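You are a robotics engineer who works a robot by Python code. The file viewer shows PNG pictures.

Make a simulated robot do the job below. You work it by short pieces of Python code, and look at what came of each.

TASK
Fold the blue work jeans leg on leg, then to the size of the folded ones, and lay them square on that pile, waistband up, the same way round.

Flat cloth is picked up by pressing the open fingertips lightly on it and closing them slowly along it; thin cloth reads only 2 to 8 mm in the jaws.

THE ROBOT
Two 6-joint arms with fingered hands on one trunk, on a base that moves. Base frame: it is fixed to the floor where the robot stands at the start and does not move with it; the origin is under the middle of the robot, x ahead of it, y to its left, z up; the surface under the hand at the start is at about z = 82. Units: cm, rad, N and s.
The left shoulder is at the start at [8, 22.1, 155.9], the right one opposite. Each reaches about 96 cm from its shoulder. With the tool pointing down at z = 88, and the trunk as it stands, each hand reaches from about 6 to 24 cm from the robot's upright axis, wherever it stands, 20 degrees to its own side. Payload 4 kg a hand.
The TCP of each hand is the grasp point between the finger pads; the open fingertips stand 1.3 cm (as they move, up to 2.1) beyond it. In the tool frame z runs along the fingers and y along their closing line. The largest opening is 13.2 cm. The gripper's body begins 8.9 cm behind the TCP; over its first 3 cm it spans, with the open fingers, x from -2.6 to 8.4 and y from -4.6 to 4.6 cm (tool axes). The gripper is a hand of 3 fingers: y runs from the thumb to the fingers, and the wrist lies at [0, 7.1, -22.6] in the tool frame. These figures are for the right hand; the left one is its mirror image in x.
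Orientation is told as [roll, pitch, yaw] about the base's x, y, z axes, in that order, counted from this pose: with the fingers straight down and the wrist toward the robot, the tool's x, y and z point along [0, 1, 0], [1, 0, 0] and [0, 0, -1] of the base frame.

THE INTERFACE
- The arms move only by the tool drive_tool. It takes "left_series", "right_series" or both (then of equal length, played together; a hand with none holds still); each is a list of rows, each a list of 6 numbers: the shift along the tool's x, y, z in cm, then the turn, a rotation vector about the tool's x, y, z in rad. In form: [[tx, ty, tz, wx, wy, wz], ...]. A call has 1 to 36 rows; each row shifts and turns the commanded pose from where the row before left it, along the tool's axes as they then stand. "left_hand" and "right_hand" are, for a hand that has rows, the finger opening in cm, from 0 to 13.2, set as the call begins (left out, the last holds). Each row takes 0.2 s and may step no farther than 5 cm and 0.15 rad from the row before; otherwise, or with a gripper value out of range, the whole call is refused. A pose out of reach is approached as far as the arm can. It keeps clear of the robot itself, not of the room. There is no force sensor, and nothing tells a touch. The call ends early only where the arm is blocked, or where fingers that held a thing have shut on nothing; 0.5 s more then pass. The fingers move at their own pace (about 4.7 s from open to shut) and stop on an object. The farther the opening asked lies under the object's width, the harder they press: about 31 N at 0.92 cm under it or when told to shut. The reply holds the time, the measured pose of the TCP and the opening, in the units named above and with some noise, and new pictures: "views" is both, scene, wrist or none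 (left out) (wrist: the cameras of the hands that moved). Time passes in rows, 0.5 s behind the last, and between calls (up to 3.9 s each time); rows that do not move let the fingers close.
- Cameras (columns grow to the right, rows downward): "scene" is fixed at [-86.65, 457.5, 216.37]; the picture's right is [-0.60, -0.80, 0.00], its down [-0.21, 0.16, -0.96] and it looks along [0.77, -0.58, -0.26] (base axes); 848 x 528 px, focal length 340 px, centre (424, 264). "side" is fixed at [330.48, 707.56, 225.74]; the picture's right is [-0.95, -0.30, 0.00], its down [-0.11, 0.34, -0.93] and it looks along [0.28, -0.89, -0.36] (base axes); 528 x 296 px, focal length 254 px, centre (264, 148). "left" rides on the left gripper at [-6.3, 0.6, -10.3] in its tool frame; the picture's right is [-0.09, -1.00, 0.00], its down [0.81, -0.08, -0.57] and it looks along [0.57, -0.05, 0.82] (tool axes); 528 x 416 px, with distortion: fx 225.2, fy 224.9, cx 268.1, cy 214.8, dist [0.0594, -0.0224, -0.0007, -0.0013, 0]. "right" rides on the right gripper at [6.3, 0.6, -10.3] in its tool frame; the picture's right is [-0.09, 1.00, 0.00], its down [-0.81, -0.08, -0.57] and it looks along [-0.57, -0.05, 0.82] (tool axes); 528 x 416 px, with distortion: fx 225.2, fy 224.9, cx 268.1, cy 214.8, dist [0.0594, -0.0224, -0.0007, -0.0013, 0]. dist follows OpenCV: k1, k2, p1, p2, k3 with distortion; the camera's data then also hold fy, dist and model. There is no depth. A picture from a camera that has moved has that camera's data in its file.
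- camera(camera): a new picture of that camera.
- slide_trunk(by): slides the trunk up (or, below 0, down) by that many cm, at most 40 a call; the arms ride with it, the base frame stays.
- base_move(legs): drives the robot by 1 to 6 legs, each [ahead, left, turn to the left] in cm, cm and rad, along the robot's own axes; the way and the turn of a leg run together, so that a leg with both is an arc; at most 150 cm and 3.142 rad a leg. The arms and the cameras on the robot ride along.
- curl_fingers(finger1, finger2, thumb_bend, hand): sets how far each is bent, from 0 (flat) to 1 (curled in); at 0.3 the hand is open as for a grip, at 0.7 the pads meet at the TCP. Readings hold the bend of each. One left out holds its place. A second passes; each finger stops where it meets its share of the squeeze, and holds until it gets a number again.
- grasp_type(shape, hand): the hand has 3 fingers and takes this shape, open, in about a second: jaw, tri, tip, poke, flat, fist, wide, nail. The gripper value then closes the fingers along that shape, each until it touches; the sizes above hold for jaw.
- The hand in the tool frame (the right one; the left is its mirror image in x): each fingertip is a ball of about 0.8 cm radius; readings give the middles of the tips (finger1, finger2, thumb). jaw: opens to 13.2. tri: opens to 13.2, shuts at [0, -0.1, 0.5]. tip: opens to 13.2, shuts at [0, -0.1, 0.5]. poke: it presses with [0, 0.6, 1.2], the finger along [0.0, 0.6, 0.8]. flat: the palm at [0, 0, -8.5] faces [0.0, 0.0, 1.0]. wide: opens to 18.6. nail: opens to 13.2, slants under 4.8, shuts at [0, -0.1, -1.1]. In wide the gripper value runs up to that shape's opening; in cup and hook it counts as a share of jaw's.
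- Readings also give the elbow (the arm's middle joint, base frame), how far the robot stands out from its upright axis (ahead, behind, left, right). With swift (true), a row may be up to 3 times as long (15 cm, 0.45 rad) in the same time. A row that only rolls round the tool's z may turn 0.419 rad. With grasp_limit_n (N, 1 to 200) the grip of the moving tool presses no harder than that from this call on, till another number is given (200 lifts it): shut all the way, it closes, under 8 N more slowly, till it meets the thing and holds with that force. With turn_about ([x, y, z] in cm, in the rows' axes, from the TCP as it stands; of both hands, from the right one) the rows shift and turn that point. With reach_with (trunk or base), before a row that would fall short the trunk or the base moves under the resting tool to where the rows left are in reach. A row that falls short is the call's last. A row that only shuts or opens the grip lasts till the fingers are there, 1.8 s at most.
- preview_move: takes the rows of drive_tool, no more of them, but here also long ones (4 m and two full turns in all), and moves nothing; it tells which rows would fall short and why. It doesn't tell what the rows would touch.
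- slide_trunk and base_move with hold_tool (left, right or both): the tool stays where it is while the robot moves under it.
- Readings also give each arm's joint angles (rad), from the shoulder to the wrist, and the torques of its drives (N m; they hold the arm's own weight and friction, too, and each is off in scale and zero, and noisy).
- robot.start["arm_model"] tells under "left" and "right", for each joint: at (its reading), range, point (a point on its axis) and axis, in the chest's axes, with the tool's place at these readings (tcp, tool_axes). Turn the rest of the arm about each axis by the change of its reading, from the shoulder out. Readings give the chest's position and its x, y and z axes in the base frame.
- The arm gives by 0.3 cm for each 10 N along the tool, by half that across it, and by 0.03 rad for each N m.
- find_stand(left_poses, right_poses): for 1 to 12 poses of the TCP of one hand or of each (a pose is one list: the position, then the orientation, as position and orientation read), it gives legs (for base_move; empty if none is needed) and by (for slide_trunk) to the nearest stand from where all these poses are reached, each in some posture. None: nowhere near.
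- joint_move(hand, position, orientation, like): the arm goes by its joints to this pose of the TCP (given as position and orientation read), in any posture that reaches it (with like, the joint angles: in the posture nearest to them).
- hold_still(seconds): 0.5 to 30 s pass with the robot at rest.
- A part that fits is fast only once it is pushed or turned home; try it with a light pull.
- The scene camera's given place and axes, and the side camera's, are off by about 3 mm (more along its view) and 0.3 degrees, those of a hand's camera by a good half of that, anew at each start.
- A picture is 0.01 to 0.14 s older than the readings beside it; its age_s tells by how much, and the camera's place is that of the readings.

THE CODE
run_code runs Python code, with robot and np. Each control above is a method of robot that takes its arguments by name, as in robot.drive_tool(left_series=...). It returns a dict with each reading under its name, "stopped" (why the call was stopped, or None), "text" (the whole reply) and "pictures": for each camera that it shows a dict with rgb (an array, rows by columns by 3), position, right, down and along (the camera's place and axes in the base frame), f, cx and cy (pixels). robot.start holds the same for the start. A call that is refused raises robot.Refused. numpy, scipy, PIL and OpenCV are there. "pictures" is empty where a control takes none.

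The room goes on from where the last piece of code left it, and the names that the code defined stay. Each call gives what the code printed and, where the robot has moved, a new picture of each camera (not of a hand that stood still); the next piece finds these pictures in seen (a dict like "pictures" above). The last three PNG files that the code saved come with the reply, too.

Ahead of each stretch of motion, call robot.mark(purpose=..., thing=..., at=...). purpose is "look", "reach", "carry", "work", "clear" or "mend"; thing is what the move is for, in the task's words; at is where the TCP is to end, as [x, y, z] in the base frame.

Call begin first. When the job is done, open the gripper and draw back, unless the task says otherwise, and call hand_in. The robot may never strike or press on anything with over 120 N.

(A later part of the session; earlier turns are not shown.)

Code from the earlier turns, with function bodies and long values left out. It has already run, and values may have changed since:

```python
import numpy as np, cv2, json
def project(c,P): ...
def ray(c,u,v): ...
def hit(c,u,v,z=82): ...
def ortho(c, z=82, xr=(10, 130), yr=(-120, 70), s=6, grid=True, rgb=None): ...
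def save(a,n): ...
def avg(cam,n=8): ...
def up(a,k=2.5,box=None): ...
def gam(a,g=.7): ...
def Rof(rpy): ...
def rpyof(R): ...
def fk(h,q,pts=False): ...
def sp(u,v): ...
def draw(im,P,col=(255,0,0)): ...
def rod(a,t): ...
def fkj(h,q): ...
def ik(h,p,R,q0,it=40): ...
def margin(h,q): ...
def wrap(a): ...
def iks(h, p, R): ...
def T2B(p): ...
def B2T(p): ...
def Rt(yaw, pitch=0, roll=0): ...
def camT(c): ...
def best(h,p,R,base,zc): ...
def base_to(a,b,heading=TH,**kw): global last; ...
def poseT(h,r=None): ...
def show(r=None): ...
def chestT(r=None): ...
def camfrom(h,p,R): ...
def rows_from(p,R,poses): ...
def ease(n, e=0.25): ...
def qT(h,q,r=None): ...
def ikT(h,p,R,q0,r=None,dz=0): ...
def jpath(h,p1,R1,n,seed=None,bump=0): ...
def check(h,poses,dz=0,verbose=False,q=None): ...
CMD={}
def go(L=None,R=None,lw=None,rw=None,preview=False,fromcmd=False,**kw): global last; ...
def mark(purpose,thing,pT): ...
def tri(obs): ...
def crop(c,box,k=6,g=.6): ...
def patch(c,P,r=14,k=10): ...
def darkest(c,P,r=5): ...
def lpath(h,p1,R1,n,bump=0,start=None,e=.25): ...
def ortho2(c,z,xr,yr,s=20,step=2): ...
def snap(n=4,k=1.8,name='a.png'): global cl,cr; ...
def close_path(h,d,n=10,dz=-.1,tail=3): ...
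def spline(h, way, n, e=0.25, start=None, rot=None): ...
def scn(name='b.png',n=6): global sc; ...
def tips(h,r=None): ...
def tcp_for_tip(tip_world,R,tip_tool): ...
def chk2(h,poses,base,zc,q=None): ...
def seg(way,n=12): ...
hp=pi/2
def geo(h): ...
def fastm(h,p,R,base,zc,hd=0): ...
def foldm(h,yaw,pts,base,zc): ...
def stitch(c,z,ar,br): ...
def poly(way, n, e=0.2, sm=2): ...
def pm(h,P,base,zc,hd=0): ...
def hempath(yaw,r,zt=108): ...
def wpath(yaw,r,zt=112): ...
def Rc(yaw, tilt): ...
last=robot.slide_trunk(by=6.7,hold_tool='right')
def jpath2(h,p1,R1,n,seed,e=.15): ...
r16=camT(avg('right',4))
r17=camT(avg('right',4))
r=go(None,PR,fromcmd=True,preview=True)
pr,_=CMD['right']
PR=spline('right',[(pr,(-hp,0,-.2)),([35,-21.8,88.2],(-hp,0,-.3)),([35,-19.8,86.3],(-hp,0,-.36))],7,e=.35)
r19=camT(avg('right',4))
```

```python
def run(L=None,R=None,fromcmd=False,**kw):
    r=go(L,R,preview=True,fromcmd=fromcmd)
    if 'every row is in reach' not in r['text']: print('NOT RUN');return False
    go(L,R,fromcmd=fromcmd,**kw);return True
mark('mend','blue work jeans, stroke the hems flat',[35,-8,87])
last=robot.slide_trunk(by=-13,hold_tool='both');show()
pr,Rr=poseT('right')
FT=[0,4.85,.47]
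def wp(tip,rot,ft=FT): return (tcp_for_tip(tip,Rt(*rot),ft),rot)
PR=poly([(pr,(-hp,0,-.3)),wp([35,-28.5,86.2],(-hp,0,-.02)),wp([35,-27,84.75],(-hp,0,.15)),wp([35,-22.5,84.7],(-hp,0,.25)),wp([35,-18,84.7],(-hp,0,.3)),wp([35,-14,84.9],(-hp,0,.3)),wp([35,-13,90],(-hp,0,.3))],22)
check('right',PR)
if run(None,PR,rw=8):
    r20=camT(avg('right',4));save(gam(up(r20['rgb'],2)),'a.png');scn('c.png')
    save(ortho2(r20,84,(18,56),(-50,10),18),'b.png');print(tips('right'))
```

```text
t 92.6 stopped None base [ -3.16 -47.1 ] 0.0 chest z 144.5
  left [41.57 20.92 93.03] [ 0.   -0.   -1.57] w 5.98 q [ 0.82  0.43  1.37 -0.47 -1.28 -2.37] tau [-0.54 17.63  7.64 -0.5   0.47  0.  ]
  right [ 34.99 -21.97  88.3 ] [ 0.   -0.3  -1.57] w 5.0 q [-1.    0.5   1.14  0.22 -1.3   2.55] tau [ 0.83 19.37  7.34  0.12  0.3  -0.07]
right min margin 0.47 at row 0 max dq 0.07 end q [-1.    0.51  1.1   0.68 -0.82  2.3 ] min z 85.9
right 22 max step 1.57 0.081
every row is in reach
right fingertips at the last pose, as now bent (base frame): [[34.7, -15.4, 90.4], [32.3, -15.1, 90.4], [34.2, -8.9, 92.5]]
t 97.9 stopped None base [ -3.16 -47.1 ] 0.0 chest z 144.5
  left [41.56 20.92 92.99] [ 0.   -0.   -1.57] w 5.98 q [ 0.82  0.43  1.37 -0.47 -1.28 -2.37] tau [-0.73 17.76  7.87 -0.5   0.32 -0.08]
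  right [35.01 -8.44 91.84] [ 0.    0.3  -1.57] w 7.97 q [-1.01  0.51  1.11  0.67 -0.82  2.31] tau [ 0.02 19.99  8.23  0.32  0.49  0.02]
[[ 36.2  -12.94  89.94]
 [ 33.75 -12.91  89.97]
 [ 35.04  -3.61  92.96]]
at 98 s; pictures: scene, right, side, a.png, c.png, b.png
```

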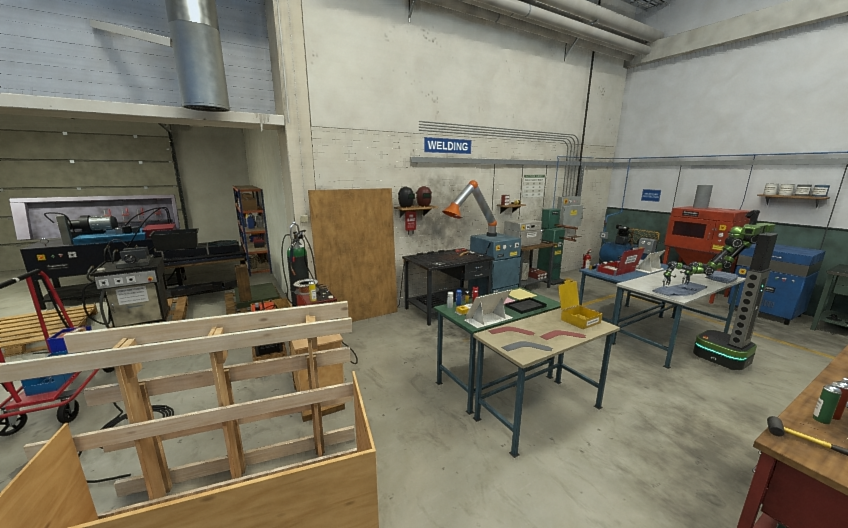

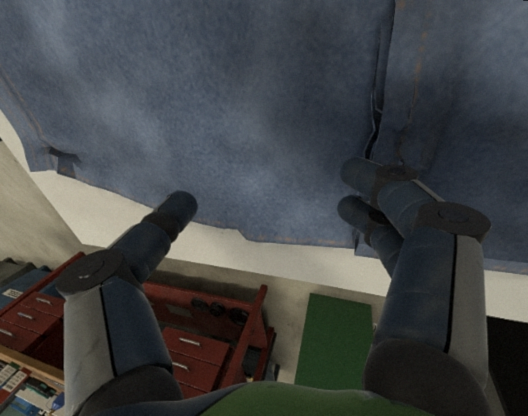

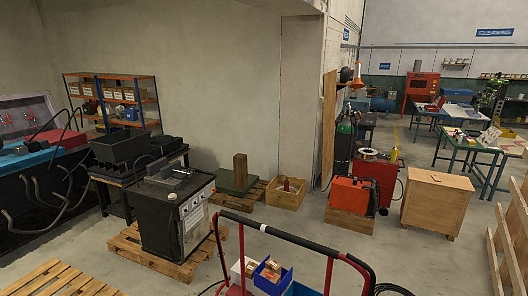

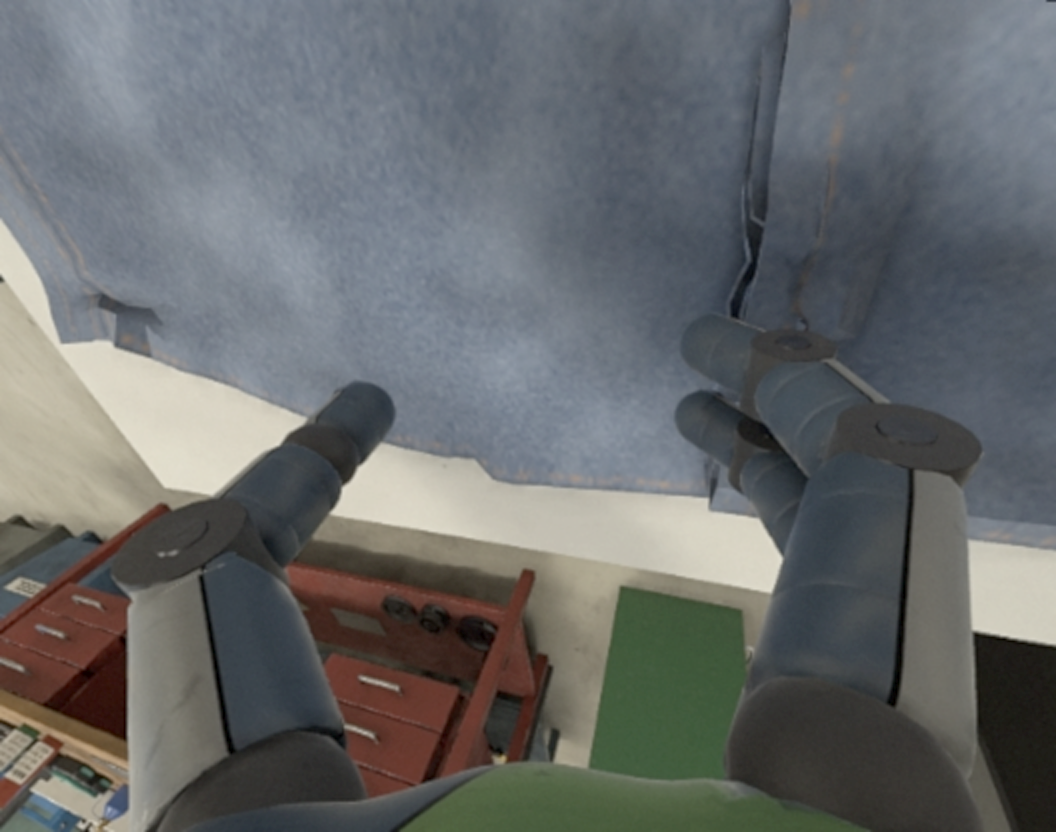

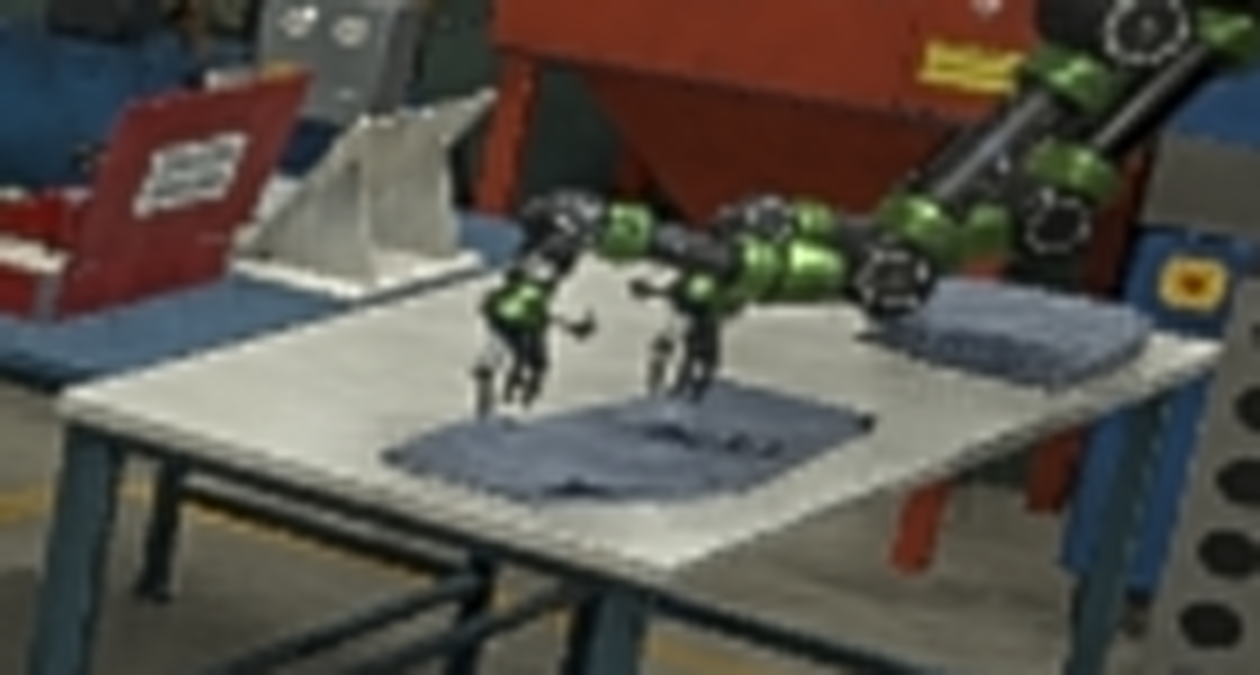

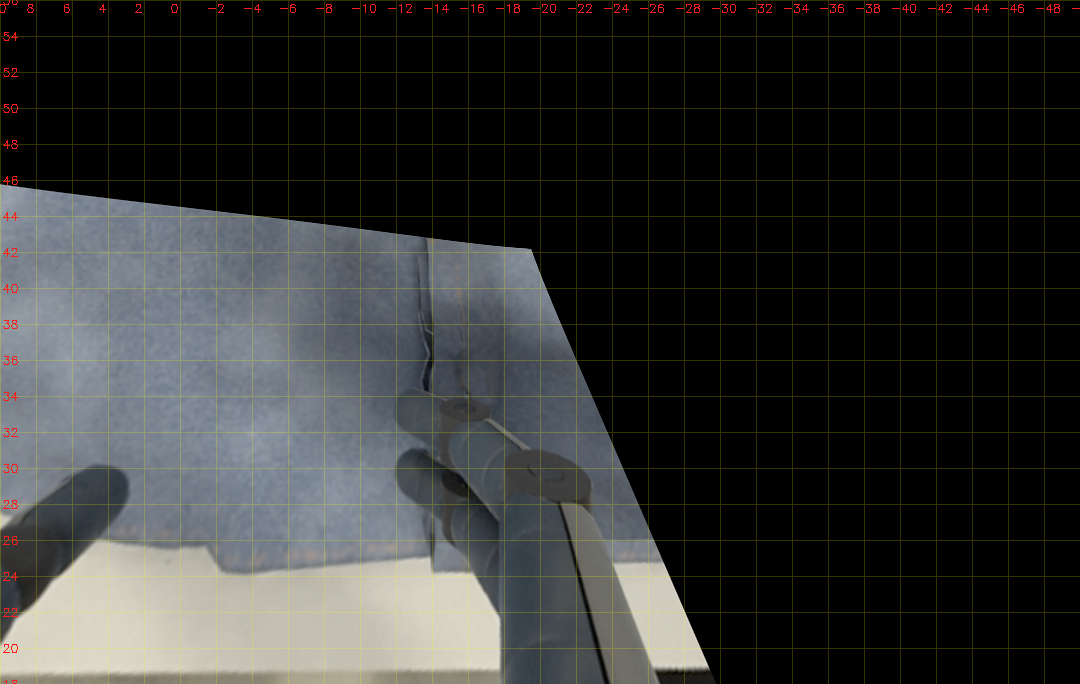

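```python
def fm2(h,p,R,base,zc):
    m,q=fastm(h,p,R,base,zc)
    return m if q is None else min(m,(q[3]-.3)/3)
def wfold(r,zt):
    return poly([([40.5,23.6,83.4],(-hp,0,-.055)),([40.5,14,93],(-hp,0,r[0])),([40.5,2,104],(-hp,0,r[1])),([40.5,-11,zt],(-hp,0,r[2])),([40.5,-22,104],(-hp,0,r[3])),([40.5,-33,95],(-hp,0,r[4])),([40.5,-41,87],(-hp,0,r[5])),([40.5,-47,86.5],(-hp,0,0)),([40.5,-53,87],(-hp,0,-.25))],25,e=0)
for r in ((0,0,0,0,.1,.25),(0,-.1,-.2,-.2,0,.2),(0,0,0,0,0,0),(0,.2,.4,.4,.35,.3),(0,-.2,-.4,-.4,-.2,.1)):
  for zt in (109,):
    P=wfold(r,zt);res=[]
    for base in ((-3.2,-47.1),(-3.2,-55),(3,-55),(3,-62),(-8,-47.1),(-8,-55)):
        for zc in (150,152,154,156,158): res.append((round(float(min(fm2('left',p,R,base,zc) for p,R in P)),2),base,zc))
    res.sort(reverse=True);print(r,zt,res[:3],[x for x in res if x[1]==(-3.2,-47.1)][:2])
P=wfold((0,0,0,0,.1,.25),109)
for zc in (152,156): print(zc,np.array([fm2('left',p,R,(-3.2,-47.1),zc) for p,R in P]))
```

```text
(0, 0, 0, 0, 0.1, 0.25) 109 [(0.08, (-3.2, -47.1), 156), (0.04, (-3.2, -47.1), 154), (0.04, (-8, -47.1), 152)] [(0.08, (-3.2, -47.1), 156), (0.04, (-3.2, -47.1), 154)]
(0, -0.1, -0.2, -0.2, 0, 0.2) 109 [(0.08, (-3.2, -47.1), 156), (0.05, (3, -55), 152), (0.05, (-3.2, -47.1), 154)] [(0.08, (-3.2, -47.1), 156), (0.05, (-3.2, -47.1), 154)]
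(0, 0, 0, 0, 0, 0) 109 [(0.09, (3, -55), 152), (0.08, (-3.2, -47.1), 156), (0.05, (-3.2, -47.1), 154)] [(0.08, (-3.2, -47.1), 156), (0.05, (-3.2, -47.1), 154)]
(0, 0.2, 0.4, 0.4, 0.35, 0.3) 109 [(-0.0, (3, -55), 152), (-0.01, (-3.2, -47.1), 156), (-0.01, (-8, -47.1), 152)] [(-0.01, (-3.2, -47.1), 156), (-0.04, (-3.2, -47.1), 154)]
(0, -0.2, -0.4, -0.4, -0.2, 0.1) 109 [(0.06, (-3.2, -47.1), 156), (0.04, (3, -55), 154), (-0.0, (3, -55), 152)] [(0.06, (-3.2, -47.1), 156), (0.0, (-3.2, -47.1), 154)]
152 [0.18 0.27 0.35 0.41 0.47 0.42 0.31 0.2  0.11 0.06 0.03 0.02 0.01 0.01 0.   0.   0.01 0.03 0.03 0.05 0.08 0.12 0.15 0.18 0.22]
156 [0.08 0.22 0.3  0.37 0.44 0.49 0.4  0.29 0.2  0.15 0.12 0.11 0.1  0.09 0.09 0.09 0.1  0.12 0.13 0.16 0.2  0.23 0.26 0.27 0.27]
at 98 s; pictures: none, as the robot has not moved
```

```python
l21=camT(avg('left',4))
o=ortho(l21,82.7,(36,45),(22,30),20,grid=False).astype(float).mean(2).mean(0)
edge=30-np.abs(np.diff(o)).argmax()/20;print('waist edge b',edge)
save(ortho2(l21,82.8,(24,58),(-6,36),20),'b.png')
mark('reach','blue work jeans, waistband',[40.5,edge-2.55,83.4])
last=robot.slide_trunk(by=11,hold_tool='left');show()
PR=jpath2('right',[38,-73,96],Rc(hp,.55),34,[0,0,0,1.7,0,-1.6,-1.6])
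PL=lpath('left',[40.5,edge-2.55,87],Rt(-hp,0,-.07),34,e=.3)
zz=np.r_[np.zeros(23),ease(11,.4)]
PL=[(p-[0,0,3.62*z],R) for (p,R),z in zip(PL,zz)]
check('left',PL);check('right',PR)
print([p.round(0).tolist() for p,R in PR[::4]])
if run(PL,PR,rw=9):
    l22,r22=snap();print(tips('left'))
```

```text
waist edge b 25.85
t 100.1 stopped None base [ -3.16 -47.1 ] 0.0 chest z 155.38
  left [41.58 20.91 92.93] [ 0.   -0.   -1.57] w 5.98 q [ 0.82  0.45  1.02 -0.55 -0.99 -2.19] tau [-0.5  17.18  7.25 -0.54  0.13 -0.03]
  right [ 34.99  -8.48 102.9 ] [ 0.    0.3  -1.57] w 7.97 q [-1.01  0.51  1.11  0.66 -0.83  2.32] tau [ 0.93 19.31  8.55  0.28  0.48  0.05]
left min margin -9 at row 28 max dq 0.2 end q [ 0.88  0.85  0.   -0.8  -0.48 -1.82] min z 83.4
right min margin 0.34 at row 33 max dq 0.14 end q [ 0.28 -0.09  1.8  -0.14 -1.67 -1.87] min z 96.0
[[36.0, -9.0, 103.0], [45.0, -16.0, 102.0], [55.0, -26.0, 102.0], [61.0, -36.0, 103.0], [63.0, -44.0, 103.0], [60.0, -52.0, 101.0], [55.0, -60.0, 99.0], [46.0, -68.0, 97.0], [39.0, -73.0, 96.0]]
left 34 max step 0.64 0.003
right 34 max step 3.98 0.137
left hand would fall short: row 29, 30, 31, 32 (row 29: the arm is stretched; short by 0.7 cm and 0.0 rad; the last pose is in reach with the trunk moved by -15.0 cm; with reach_with the robot looks for a place from which the rows are in reach)
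left fingertips at the last pose, as now bent (base frame): [[41.2, 15.2, 83.2], [43.5, 14.8, 83.2], [43.2, 22.6, 82.8]]
right fingertips at the last pose, as now bent (base frame): [[28.9, -72.3, 98.0], [31.3, -72.5, 98.0], [29.1, -80.7, 93.1]]
NOT RUN
at 100 s; pictures: scene, right, side, b.png
```

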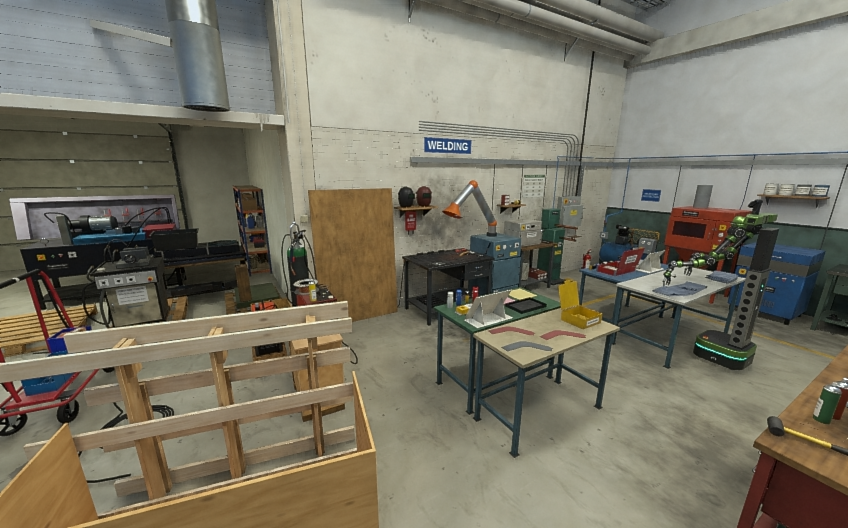

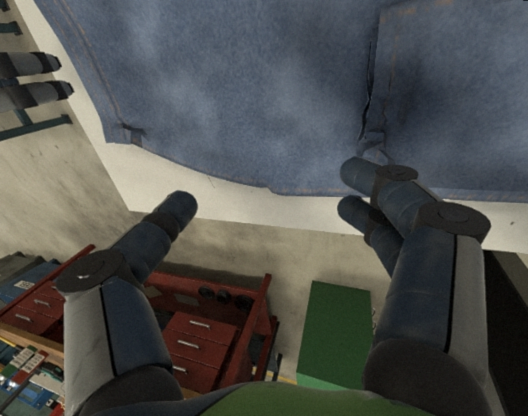

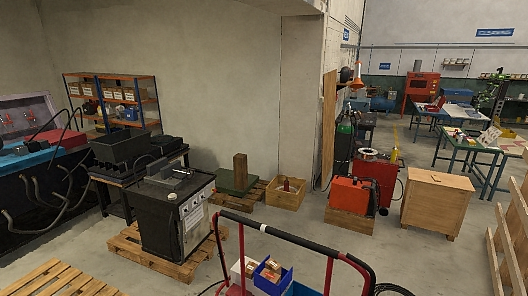

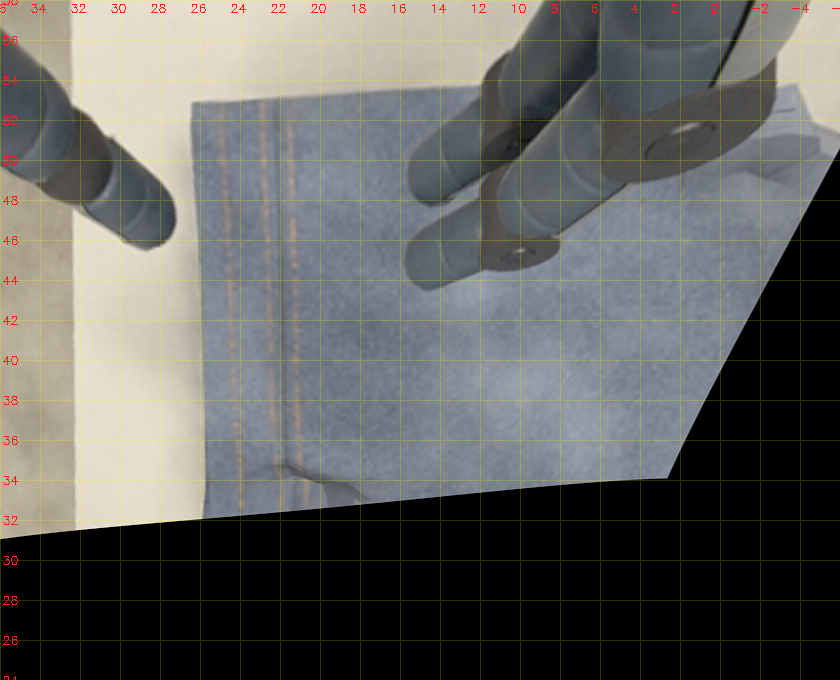

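```python
P=[(np.array([40.5,23.3,83.3]),Rt(-hp,0,-.07))]+wfold((0,-.1,-.15,-.1,.05,.22),109)
res=[]
for ba in (-3.2,0,3,6,9):
    for bb in (-41,-44,-47.1,-50,-53):
        for zc in (152,155.4,158):
            res.append((round(float(min(fm2('left',p,R,(ba,bb),zc) for p,R in P)),3),ba,bb,zc))
res.sort(reverse=True);print(res[:8]);print([x for x in res if x[3]==155.4][:6]);print([x for x in res if x[1]==-3.2 and x[2]==-47.1])
```

```text
[(0.037, 0, -41, 158), (0.032, 3, -44, 158), (0.027, 3, -47.1, 155.4), (0.018, 0, -44, 155.4), (0.016, 9, -47.1, 158), (0.012, 6, -44, 158), (0.008, 3, -41, 158), (0.003, -3.2, -41, 155.4)]
[(0.027, 3, -47.1, 155.4), (0.018, 0, -44, 155.4), (0.003, -3.2, -41, 155.4), (-0.013, 6, -47.1, 155.4), (-0.015, 3, -44, 155.4), (-0.022, 0, -41, 155.4)]
[(-1.025, -3.2, -47.1, 152), (-1.245, -3.2, -47.1, 155.4), (-1.419, -3.2, -47.1, 158)]
at 100 s; pictures: none, as the robot has not moved
```

```python
def wfold2(dy,dp,zt=108.5):
    return [([40.5,21,83.4],(-hp,0,-.055)),([40.5,12.5,93],(-hp,0,-.03)),([40.5,1,103],(-hp+dy*.6,dp*.6,-.05)),([40.5,-10.5,zt],(-hp+dy,dp,-.08)),([40.5,-21,103],(-hp+dy,dp,-.05)),([40.5,-30,96],(-hp+dy*.7,dp*.7,.03)),([40.5,-36.5,91],(-hp+dy*.3,dp*.3,.12)),([40.5,-41,87],(-hp,0,.22))]
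for base in ((2,-46),(3,-47.1),(1,-45)):
  for dy,dp in ((0,0),(-.2,0),(0,-.12),(-.2,-.1),(-.3,0)):
    P=[(np.array([40.5,23.3,83.3]),Rt(-hp,0,-.07))]+poly(wfold2(dy,dp),20,e=0)
    m=np.array([fm2('left',p,R,base,155.4) for p,R in P]);print(base,dy,dp,m[0].round(2),m[1:].min().round(2),m[1:].argmin())
```

```text
(2, -46) 0 0 0.05 0.03 17
(2, -46) -0.2 0 0.05 0.04 19
(2, -46) 0 -0.12 0.05 0.04 18
(2, -46) -0.2 -0.1 0.05 0.04 19
(2, -46) -0.3 0 0.05 0.04 19
(3, -47.1) 0 0 0.04 0.03 18
(3, -47.1) -0.2 0 0.04 0.03 19
(3, -47.1) 0 -0.12 0.04 0.03 19
(3, -47.1) -0.2 -0.1 0.04 0.03 19
(3, -47.1) -0.3 0 0.04 0.03 19
(1, -45) 0 0 0.06 0.03 16
(1, -45) -0.2 0 0.06 0.05 18
(1, -45) 0 -0.12 0.06 0.04 17
(1, -45) -0.2 -0.1 0.06 0.05 19
(1, -45) -0.3 0 0.06 0.05 19
at 100 s; pictures: none, as the robot has not moved
```

```python
base_to(1.3,-45,hold_tool='left');show()
edge=25.9
PR=jpath2('right',[38,-73,96],Rc(hp,.55),34,[0,0,0,1.7,0,-1.6,-1.6])
PL=lpath('left',[40.5,edge-2.55,87],Rt(-hp,0,-.07),34,e=.3)
zz=np.r_[np.zeros(23),ease(11,.4)]
PL=[(p-[0,0,3.62*z],R) for (p,R),z in zip(PL,zz)]
check('left',PL);qe=check('right',PR)
ql=check('left',PL);check('left',poly(wfold2(-.2,0),24,e=0),q=ql)
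if run(PL,PR,rw=9):
    l22,r22=snap();print(tips('left'))
```

```text
t 102.4 stopped None base [  1.19 -45.05] -0.002 chest z 155.38
  left [41.55 21.   92.97] [ 0.   -0.   -1.57] w 5.98 q [ 0.86  0.29  1.24 -0.51 -1.03 -2.27] tau [-0.56 14.58  7.21 -0.46  0.24 -0.06]
  right [ 39.47  -6.26 102.85] [-0.    0.3  -1.57] w 7.97 q [-1.01  0.51  1.11  0.67 -0.82  2.32] tau [ 0.5  19.21  8.34  0.27  0.45  0.05]
left min margin 0.56 at row 33 max dq 0.05 end q [ 0.92  0.53  0.59 -0.61 -0.69 -2.09] min z 83.4
right min margin 0.35 at row 33 max dq 0.14 end q [ 0.39 -0.18  1.89 -0.13 -1.65 -1.98] min z 96.0
left min margin 0.56 at row 33 max dq 0.05 end q [ 0.92  0.53  0.59 -0.61 -0.69 -2.09] min z 83.4
left min margin 0.03 at row 22 max dq 0.44 end q [-0.76  0.2   1.12 -0.67 -1.97 -0.86] min z 86.2
left 34 max step 0.64 0.003
right 34 max step 4.22 0.139
every row is in reach
left fingertips at the last pose, as now bent (base frame): [[41.2, 15.2, 83.2], [43.5, 14.8, 83.2], [43.2, 22.6, 82.7]]
right fingertips at the last pose, as now bent (base frame): [[28.9, -72.3, 98.0], [31.3, -72.6, 98.0], [29.2, -80.7, 93.0]]
t 110.8 stopped None base [  1.2  -45.04] -0.002 chest z 155.38
  left [40.47 23.36 83.69] [ 0.   -0.07 -1.57] w 6.02 q [ 0.92  0.52  0.61 -0.59 -0.69 -2.11] tau [-1.19 14.54  5.06 -0.27  0.31  0.08]
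  right [ 37.96 -72.99  95.93] [-0.   -0.55  1.57] w 8.91 q [ 0.38 -0.2   1.91 -0.13 -1.65 -1.97] tau [ 0.44  5.04  7.43 -0.04  0.06 -0.02]
[[39.31 19.52 83.43]
 [41.65 19.57 83.41]
 [40.48 27.23 82.93]]
at 111 s; pictures: scene, right, left, side, a.png
```

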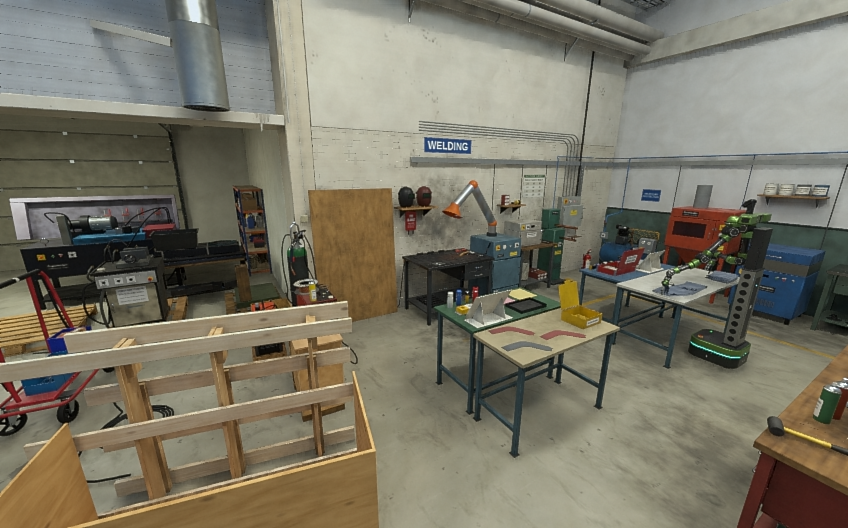

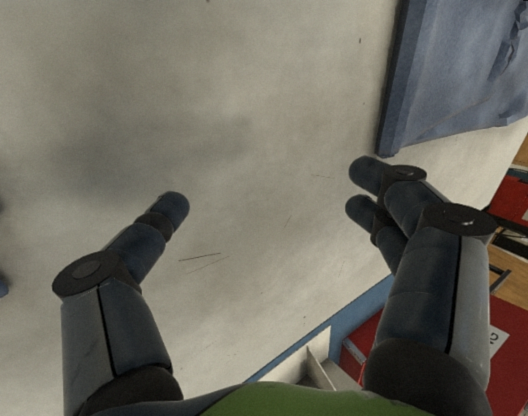

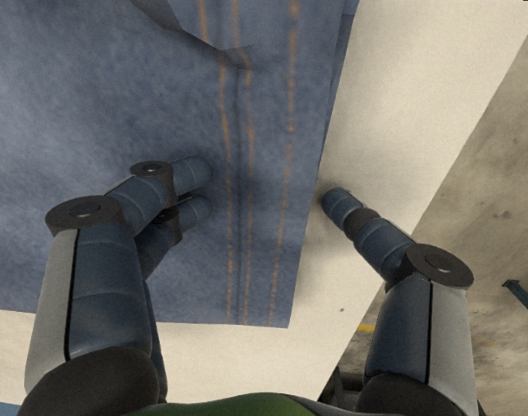

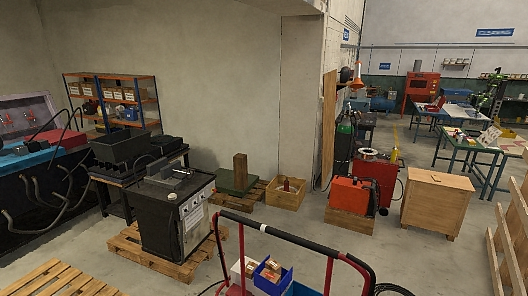

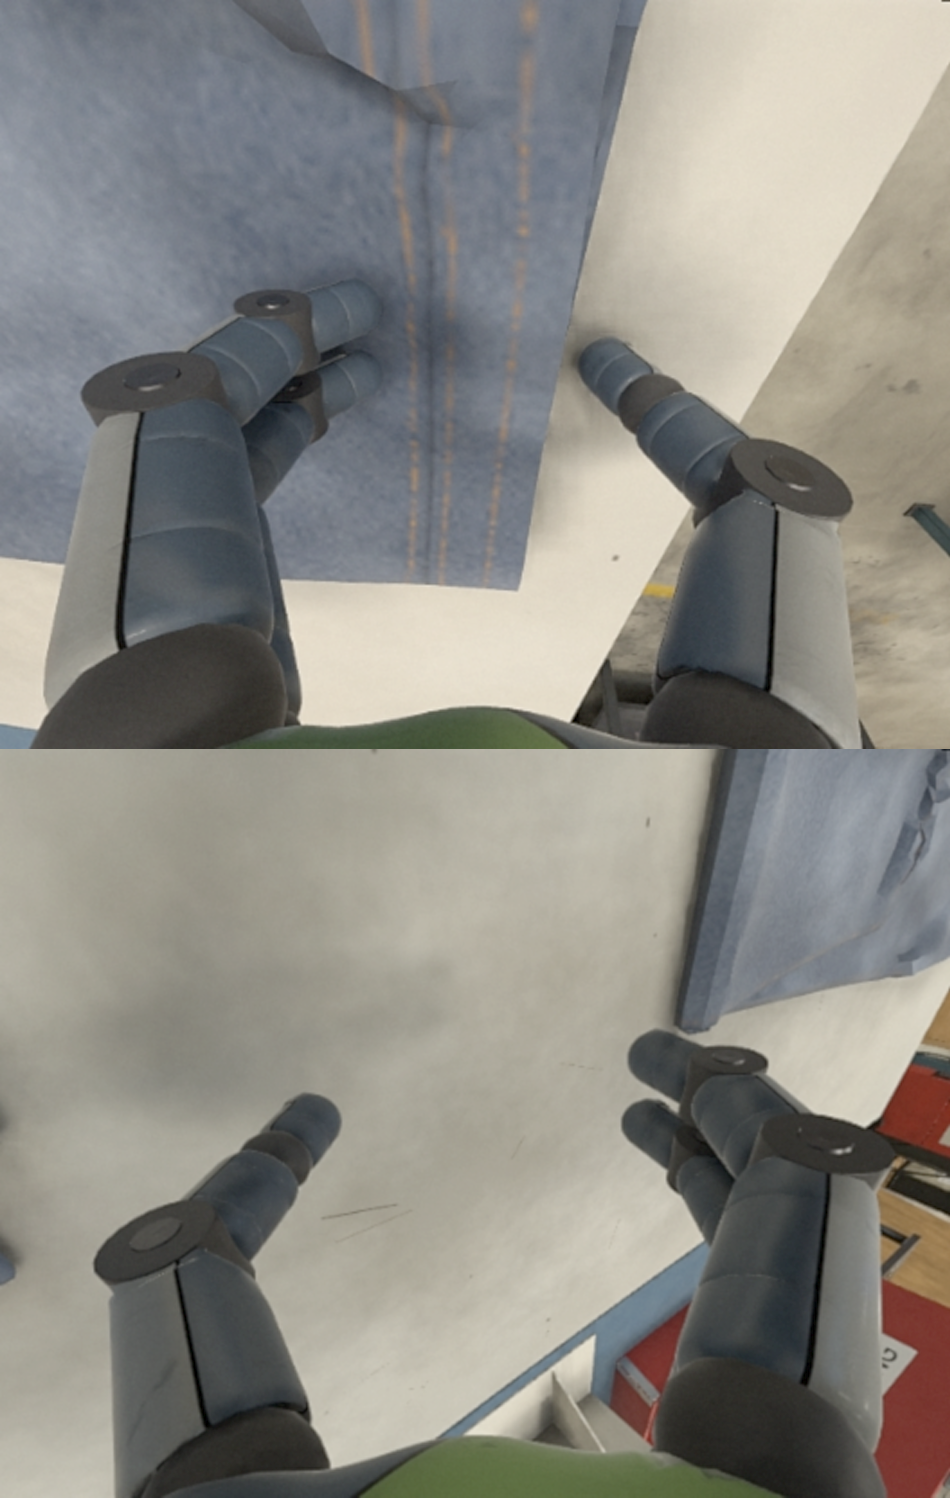

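```python
go(close_path('left',[0,-2.2,0],9,dz=.13,tail=5),None,lw=0,fromcmd=True,grasp_limit_n=18)
print(last['left_fingertips'])
l23=camT(avg('left',4));save(gam(up(l23['rgb'],2)),'b.png')
pl,_=CMD['left']
PL=spline('left',[(pl,(-hp,0,-.07)),([40.5,17.8,88],(-hp,0,-.05)),([40.5,12.5,93.5],(-hp,0,-.03))],8)
mark('work','blue work jeans, fold the waist over',[40.5,-41,87])
if run(PL,None,fromcmd=True):
    l24=camT(avg('left',4));save(gam(up(l24['rgb'],2)),'a.png');scn('c.png');print(last['left_fingertips'])
```

```text
t 114.0 stopped None base [  1.2  -45.04] -0.002 chest z 155.38
  left [40.49 21.19 83.84] [ 0.   -0.07 -1.57] w 0.71 q [ 0.9   0.43  0.76 -0.56 -0.76 -2.14] tau [-0.72 14.39  5.29 -0.35  0.15  0.  ]
  right [ 37.97 -73.    95.93] [-0.   -0.55  1.57] w 8.91 q [ 0.38 -0.2   1.91 -0.13 -1.65 -1.97] tau [ 0.79  5.32  7.4  -0.03  0.06  0.  ]
[[-1.22, 1.25, 0.57], [1.21, 1.58, 0.5], [-0.05, -0.81, 0.25]]
left 8 max step 2.33 0.006
every row is in reach
left fingertips at the last pose, as now bent (base frame): [[40.2, 6.9, 93.0], [42.6, 6.4, 93.0], [41.6, 8.8, 93.2]]
t 117.0 stopped None base [  1.2  -45.04] -0.002 chest z 155.38
  left [40.46 12.58 93.45] [ 0.   -0.04 -1.57] w 0.71 q [ 0.76  0.12  1.5  -0.51 -1.17 -2.23] tau [-0.39 13.62  7.56 -0.53  0.37 -0.03]
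  right [ 37.98 -72.94  95.94] [-0.   -0.55  1.57] w 8.91 q [ 0.38 -0.2   1.91 -0.13 -1.65 -1.97] tau [ 0.49  5.31  7.32 -0.01  0.07  0.01]
[[-1.22, 1.25, 0.57], [1.15, 1.45, 0.38], [-0.05, -0.81, 0.25]]
at 117 s; pictures: scene, left, side, b.png, a.png, c.png
```

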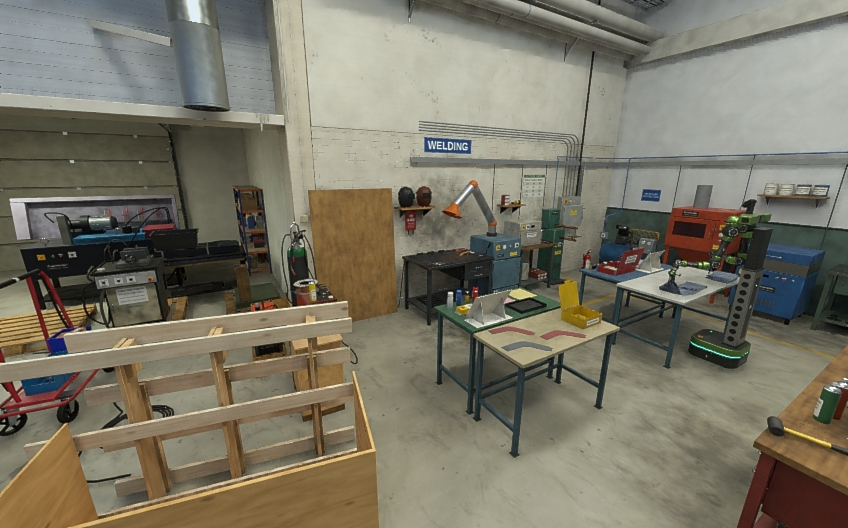

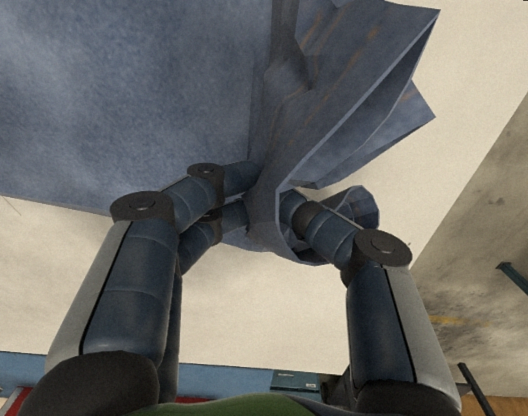

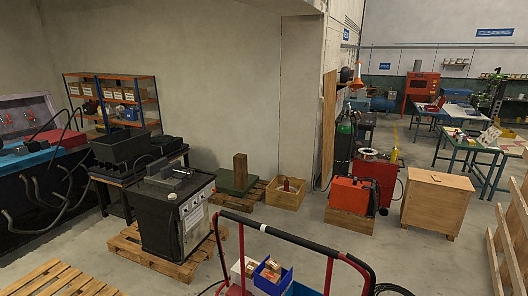

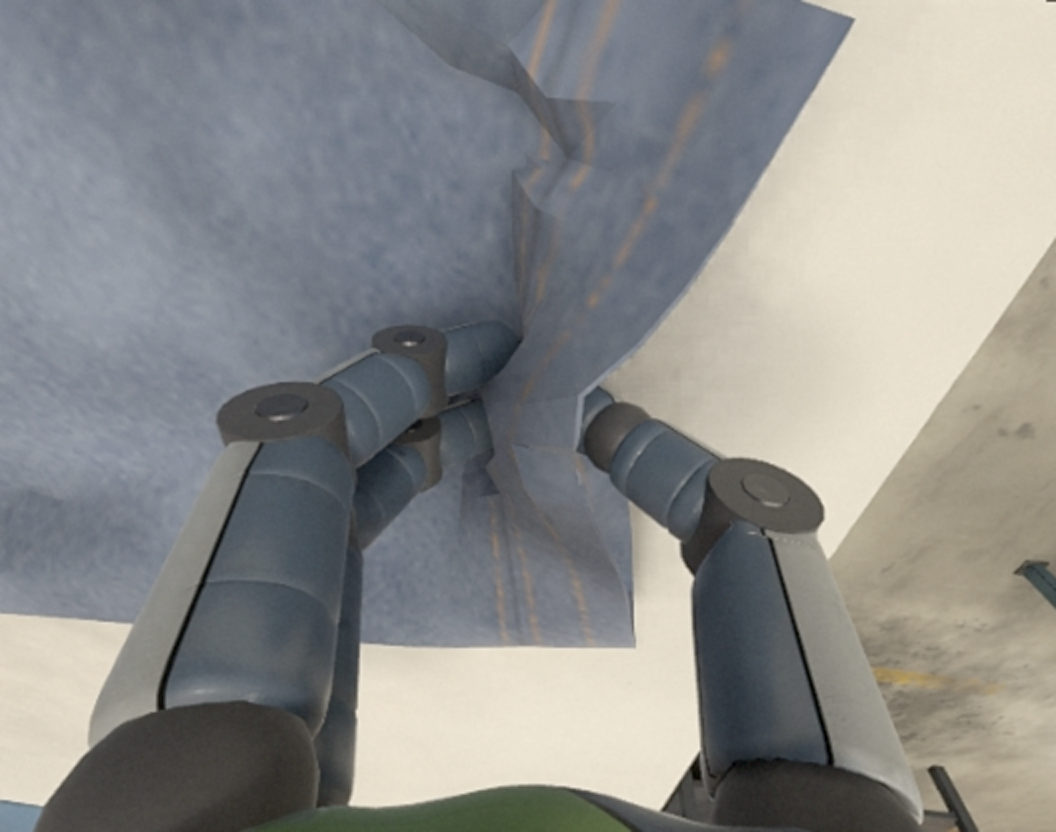

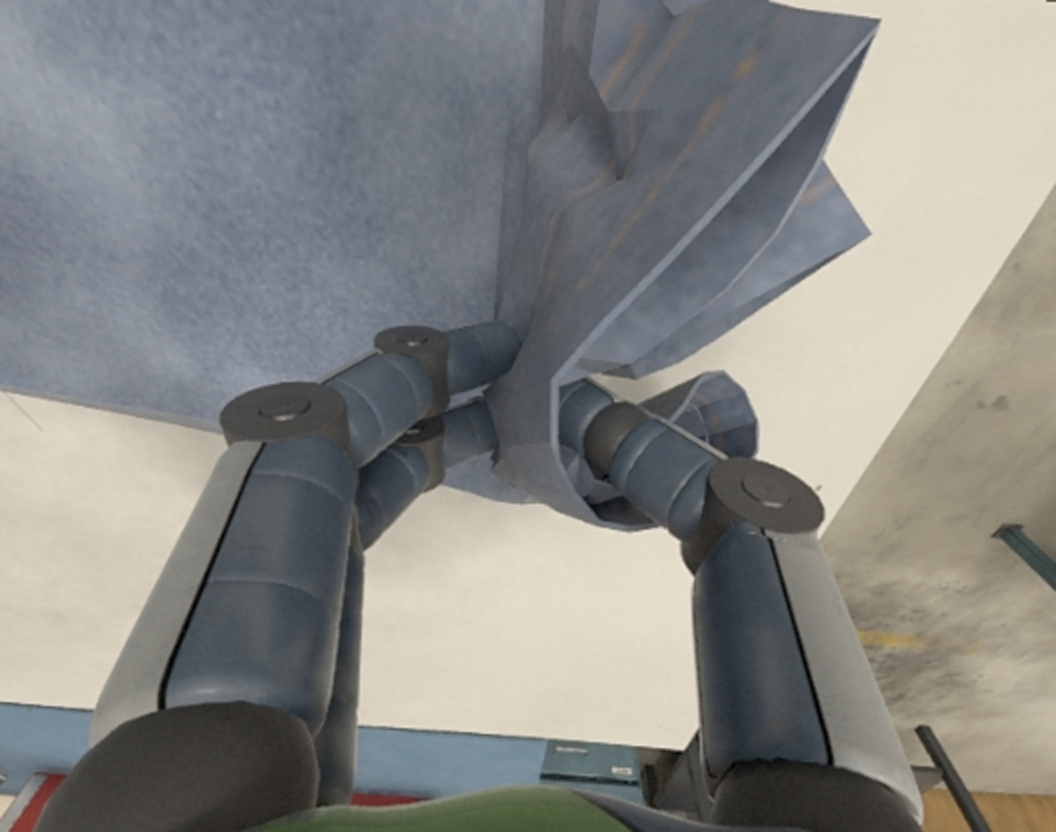

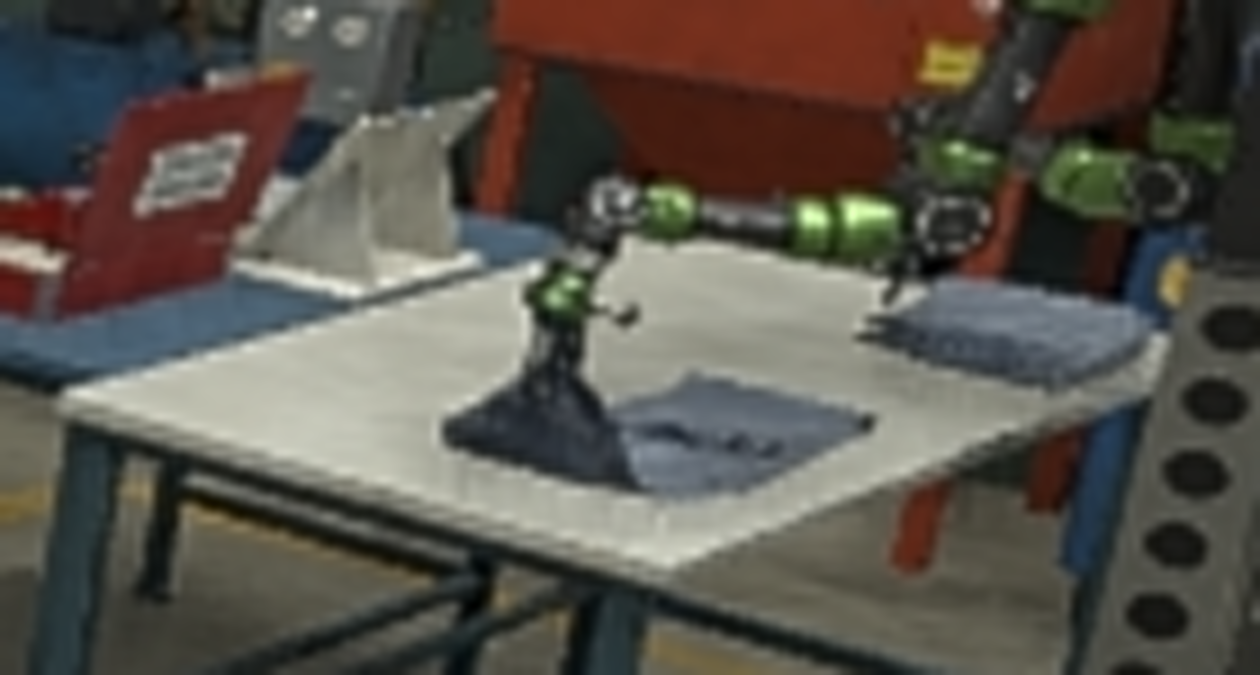

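```python
pl,_=CMD['left']
W=wfold2(-.2,0,110)
PL=spline('left',[(pl,(-hp,0,-.03)),([40.5,1.5,103.5],(-hp-.12,0,-.05)),([40.5,-10.5,110.5],(-hp-.22,-.04,-.08)),([40.5,-21,104.5],(-hp-.22,-.04,-.05)),([40.5,-29.5,97.5],(-hp-.16,0,.02)),([40.5,-35.5,92.5],(-hp-.08,0,.1))],26)
check('left',PL)
if run(PL,None,fromcmd=True):
    l25,r25=snap();scn('c.png');print(last['left_fingertips'])
    save(ortho2(l25,84,(18,58),(-56,0),18),'b.png')
```

```text
left min margin 0.05 at row 25 max dq 0.1 end q [-0.62 -0.    1.58 -0.72 -1.96 -1.18] min z 92.5
left 26 max step 3.64 0.034
every row is in reach
left fingertips at the last pose, as now bent (base frame): [[34.9, -40.7, 91.9], [37.2, -41.2, 91.8], [36.4, -38.9, 92.3]]
t 123.4 stopped None base [  1.2  -45.04] -0.002 chest z 155.38
  left [ 40.43 -35.43  92.53] [-0.    0.1  -1.65] w 0.71 q [-0.62 -0.02  1.6  -0.72 -1.96 -1.18] tau [-0.62  9.27  7.49 -0.74 -0.18 -0.01]
  right [ 37.98 -73.04  95.91] [-0.   -0.55  1.57] w 8.91 q [ 0.38 -0.2   1.91 -0.13 -1.65 -1.97] tau [0.41 5.73 7.24 0.01 0.04 0.  ]
[[-1.22, 1.25, 0.57], [1.15, 1.45, 0.38], [0.05, -0.66, 0.24]]
at 123 s; pictures: scene, left, side, a.png, c.png, b.png
```

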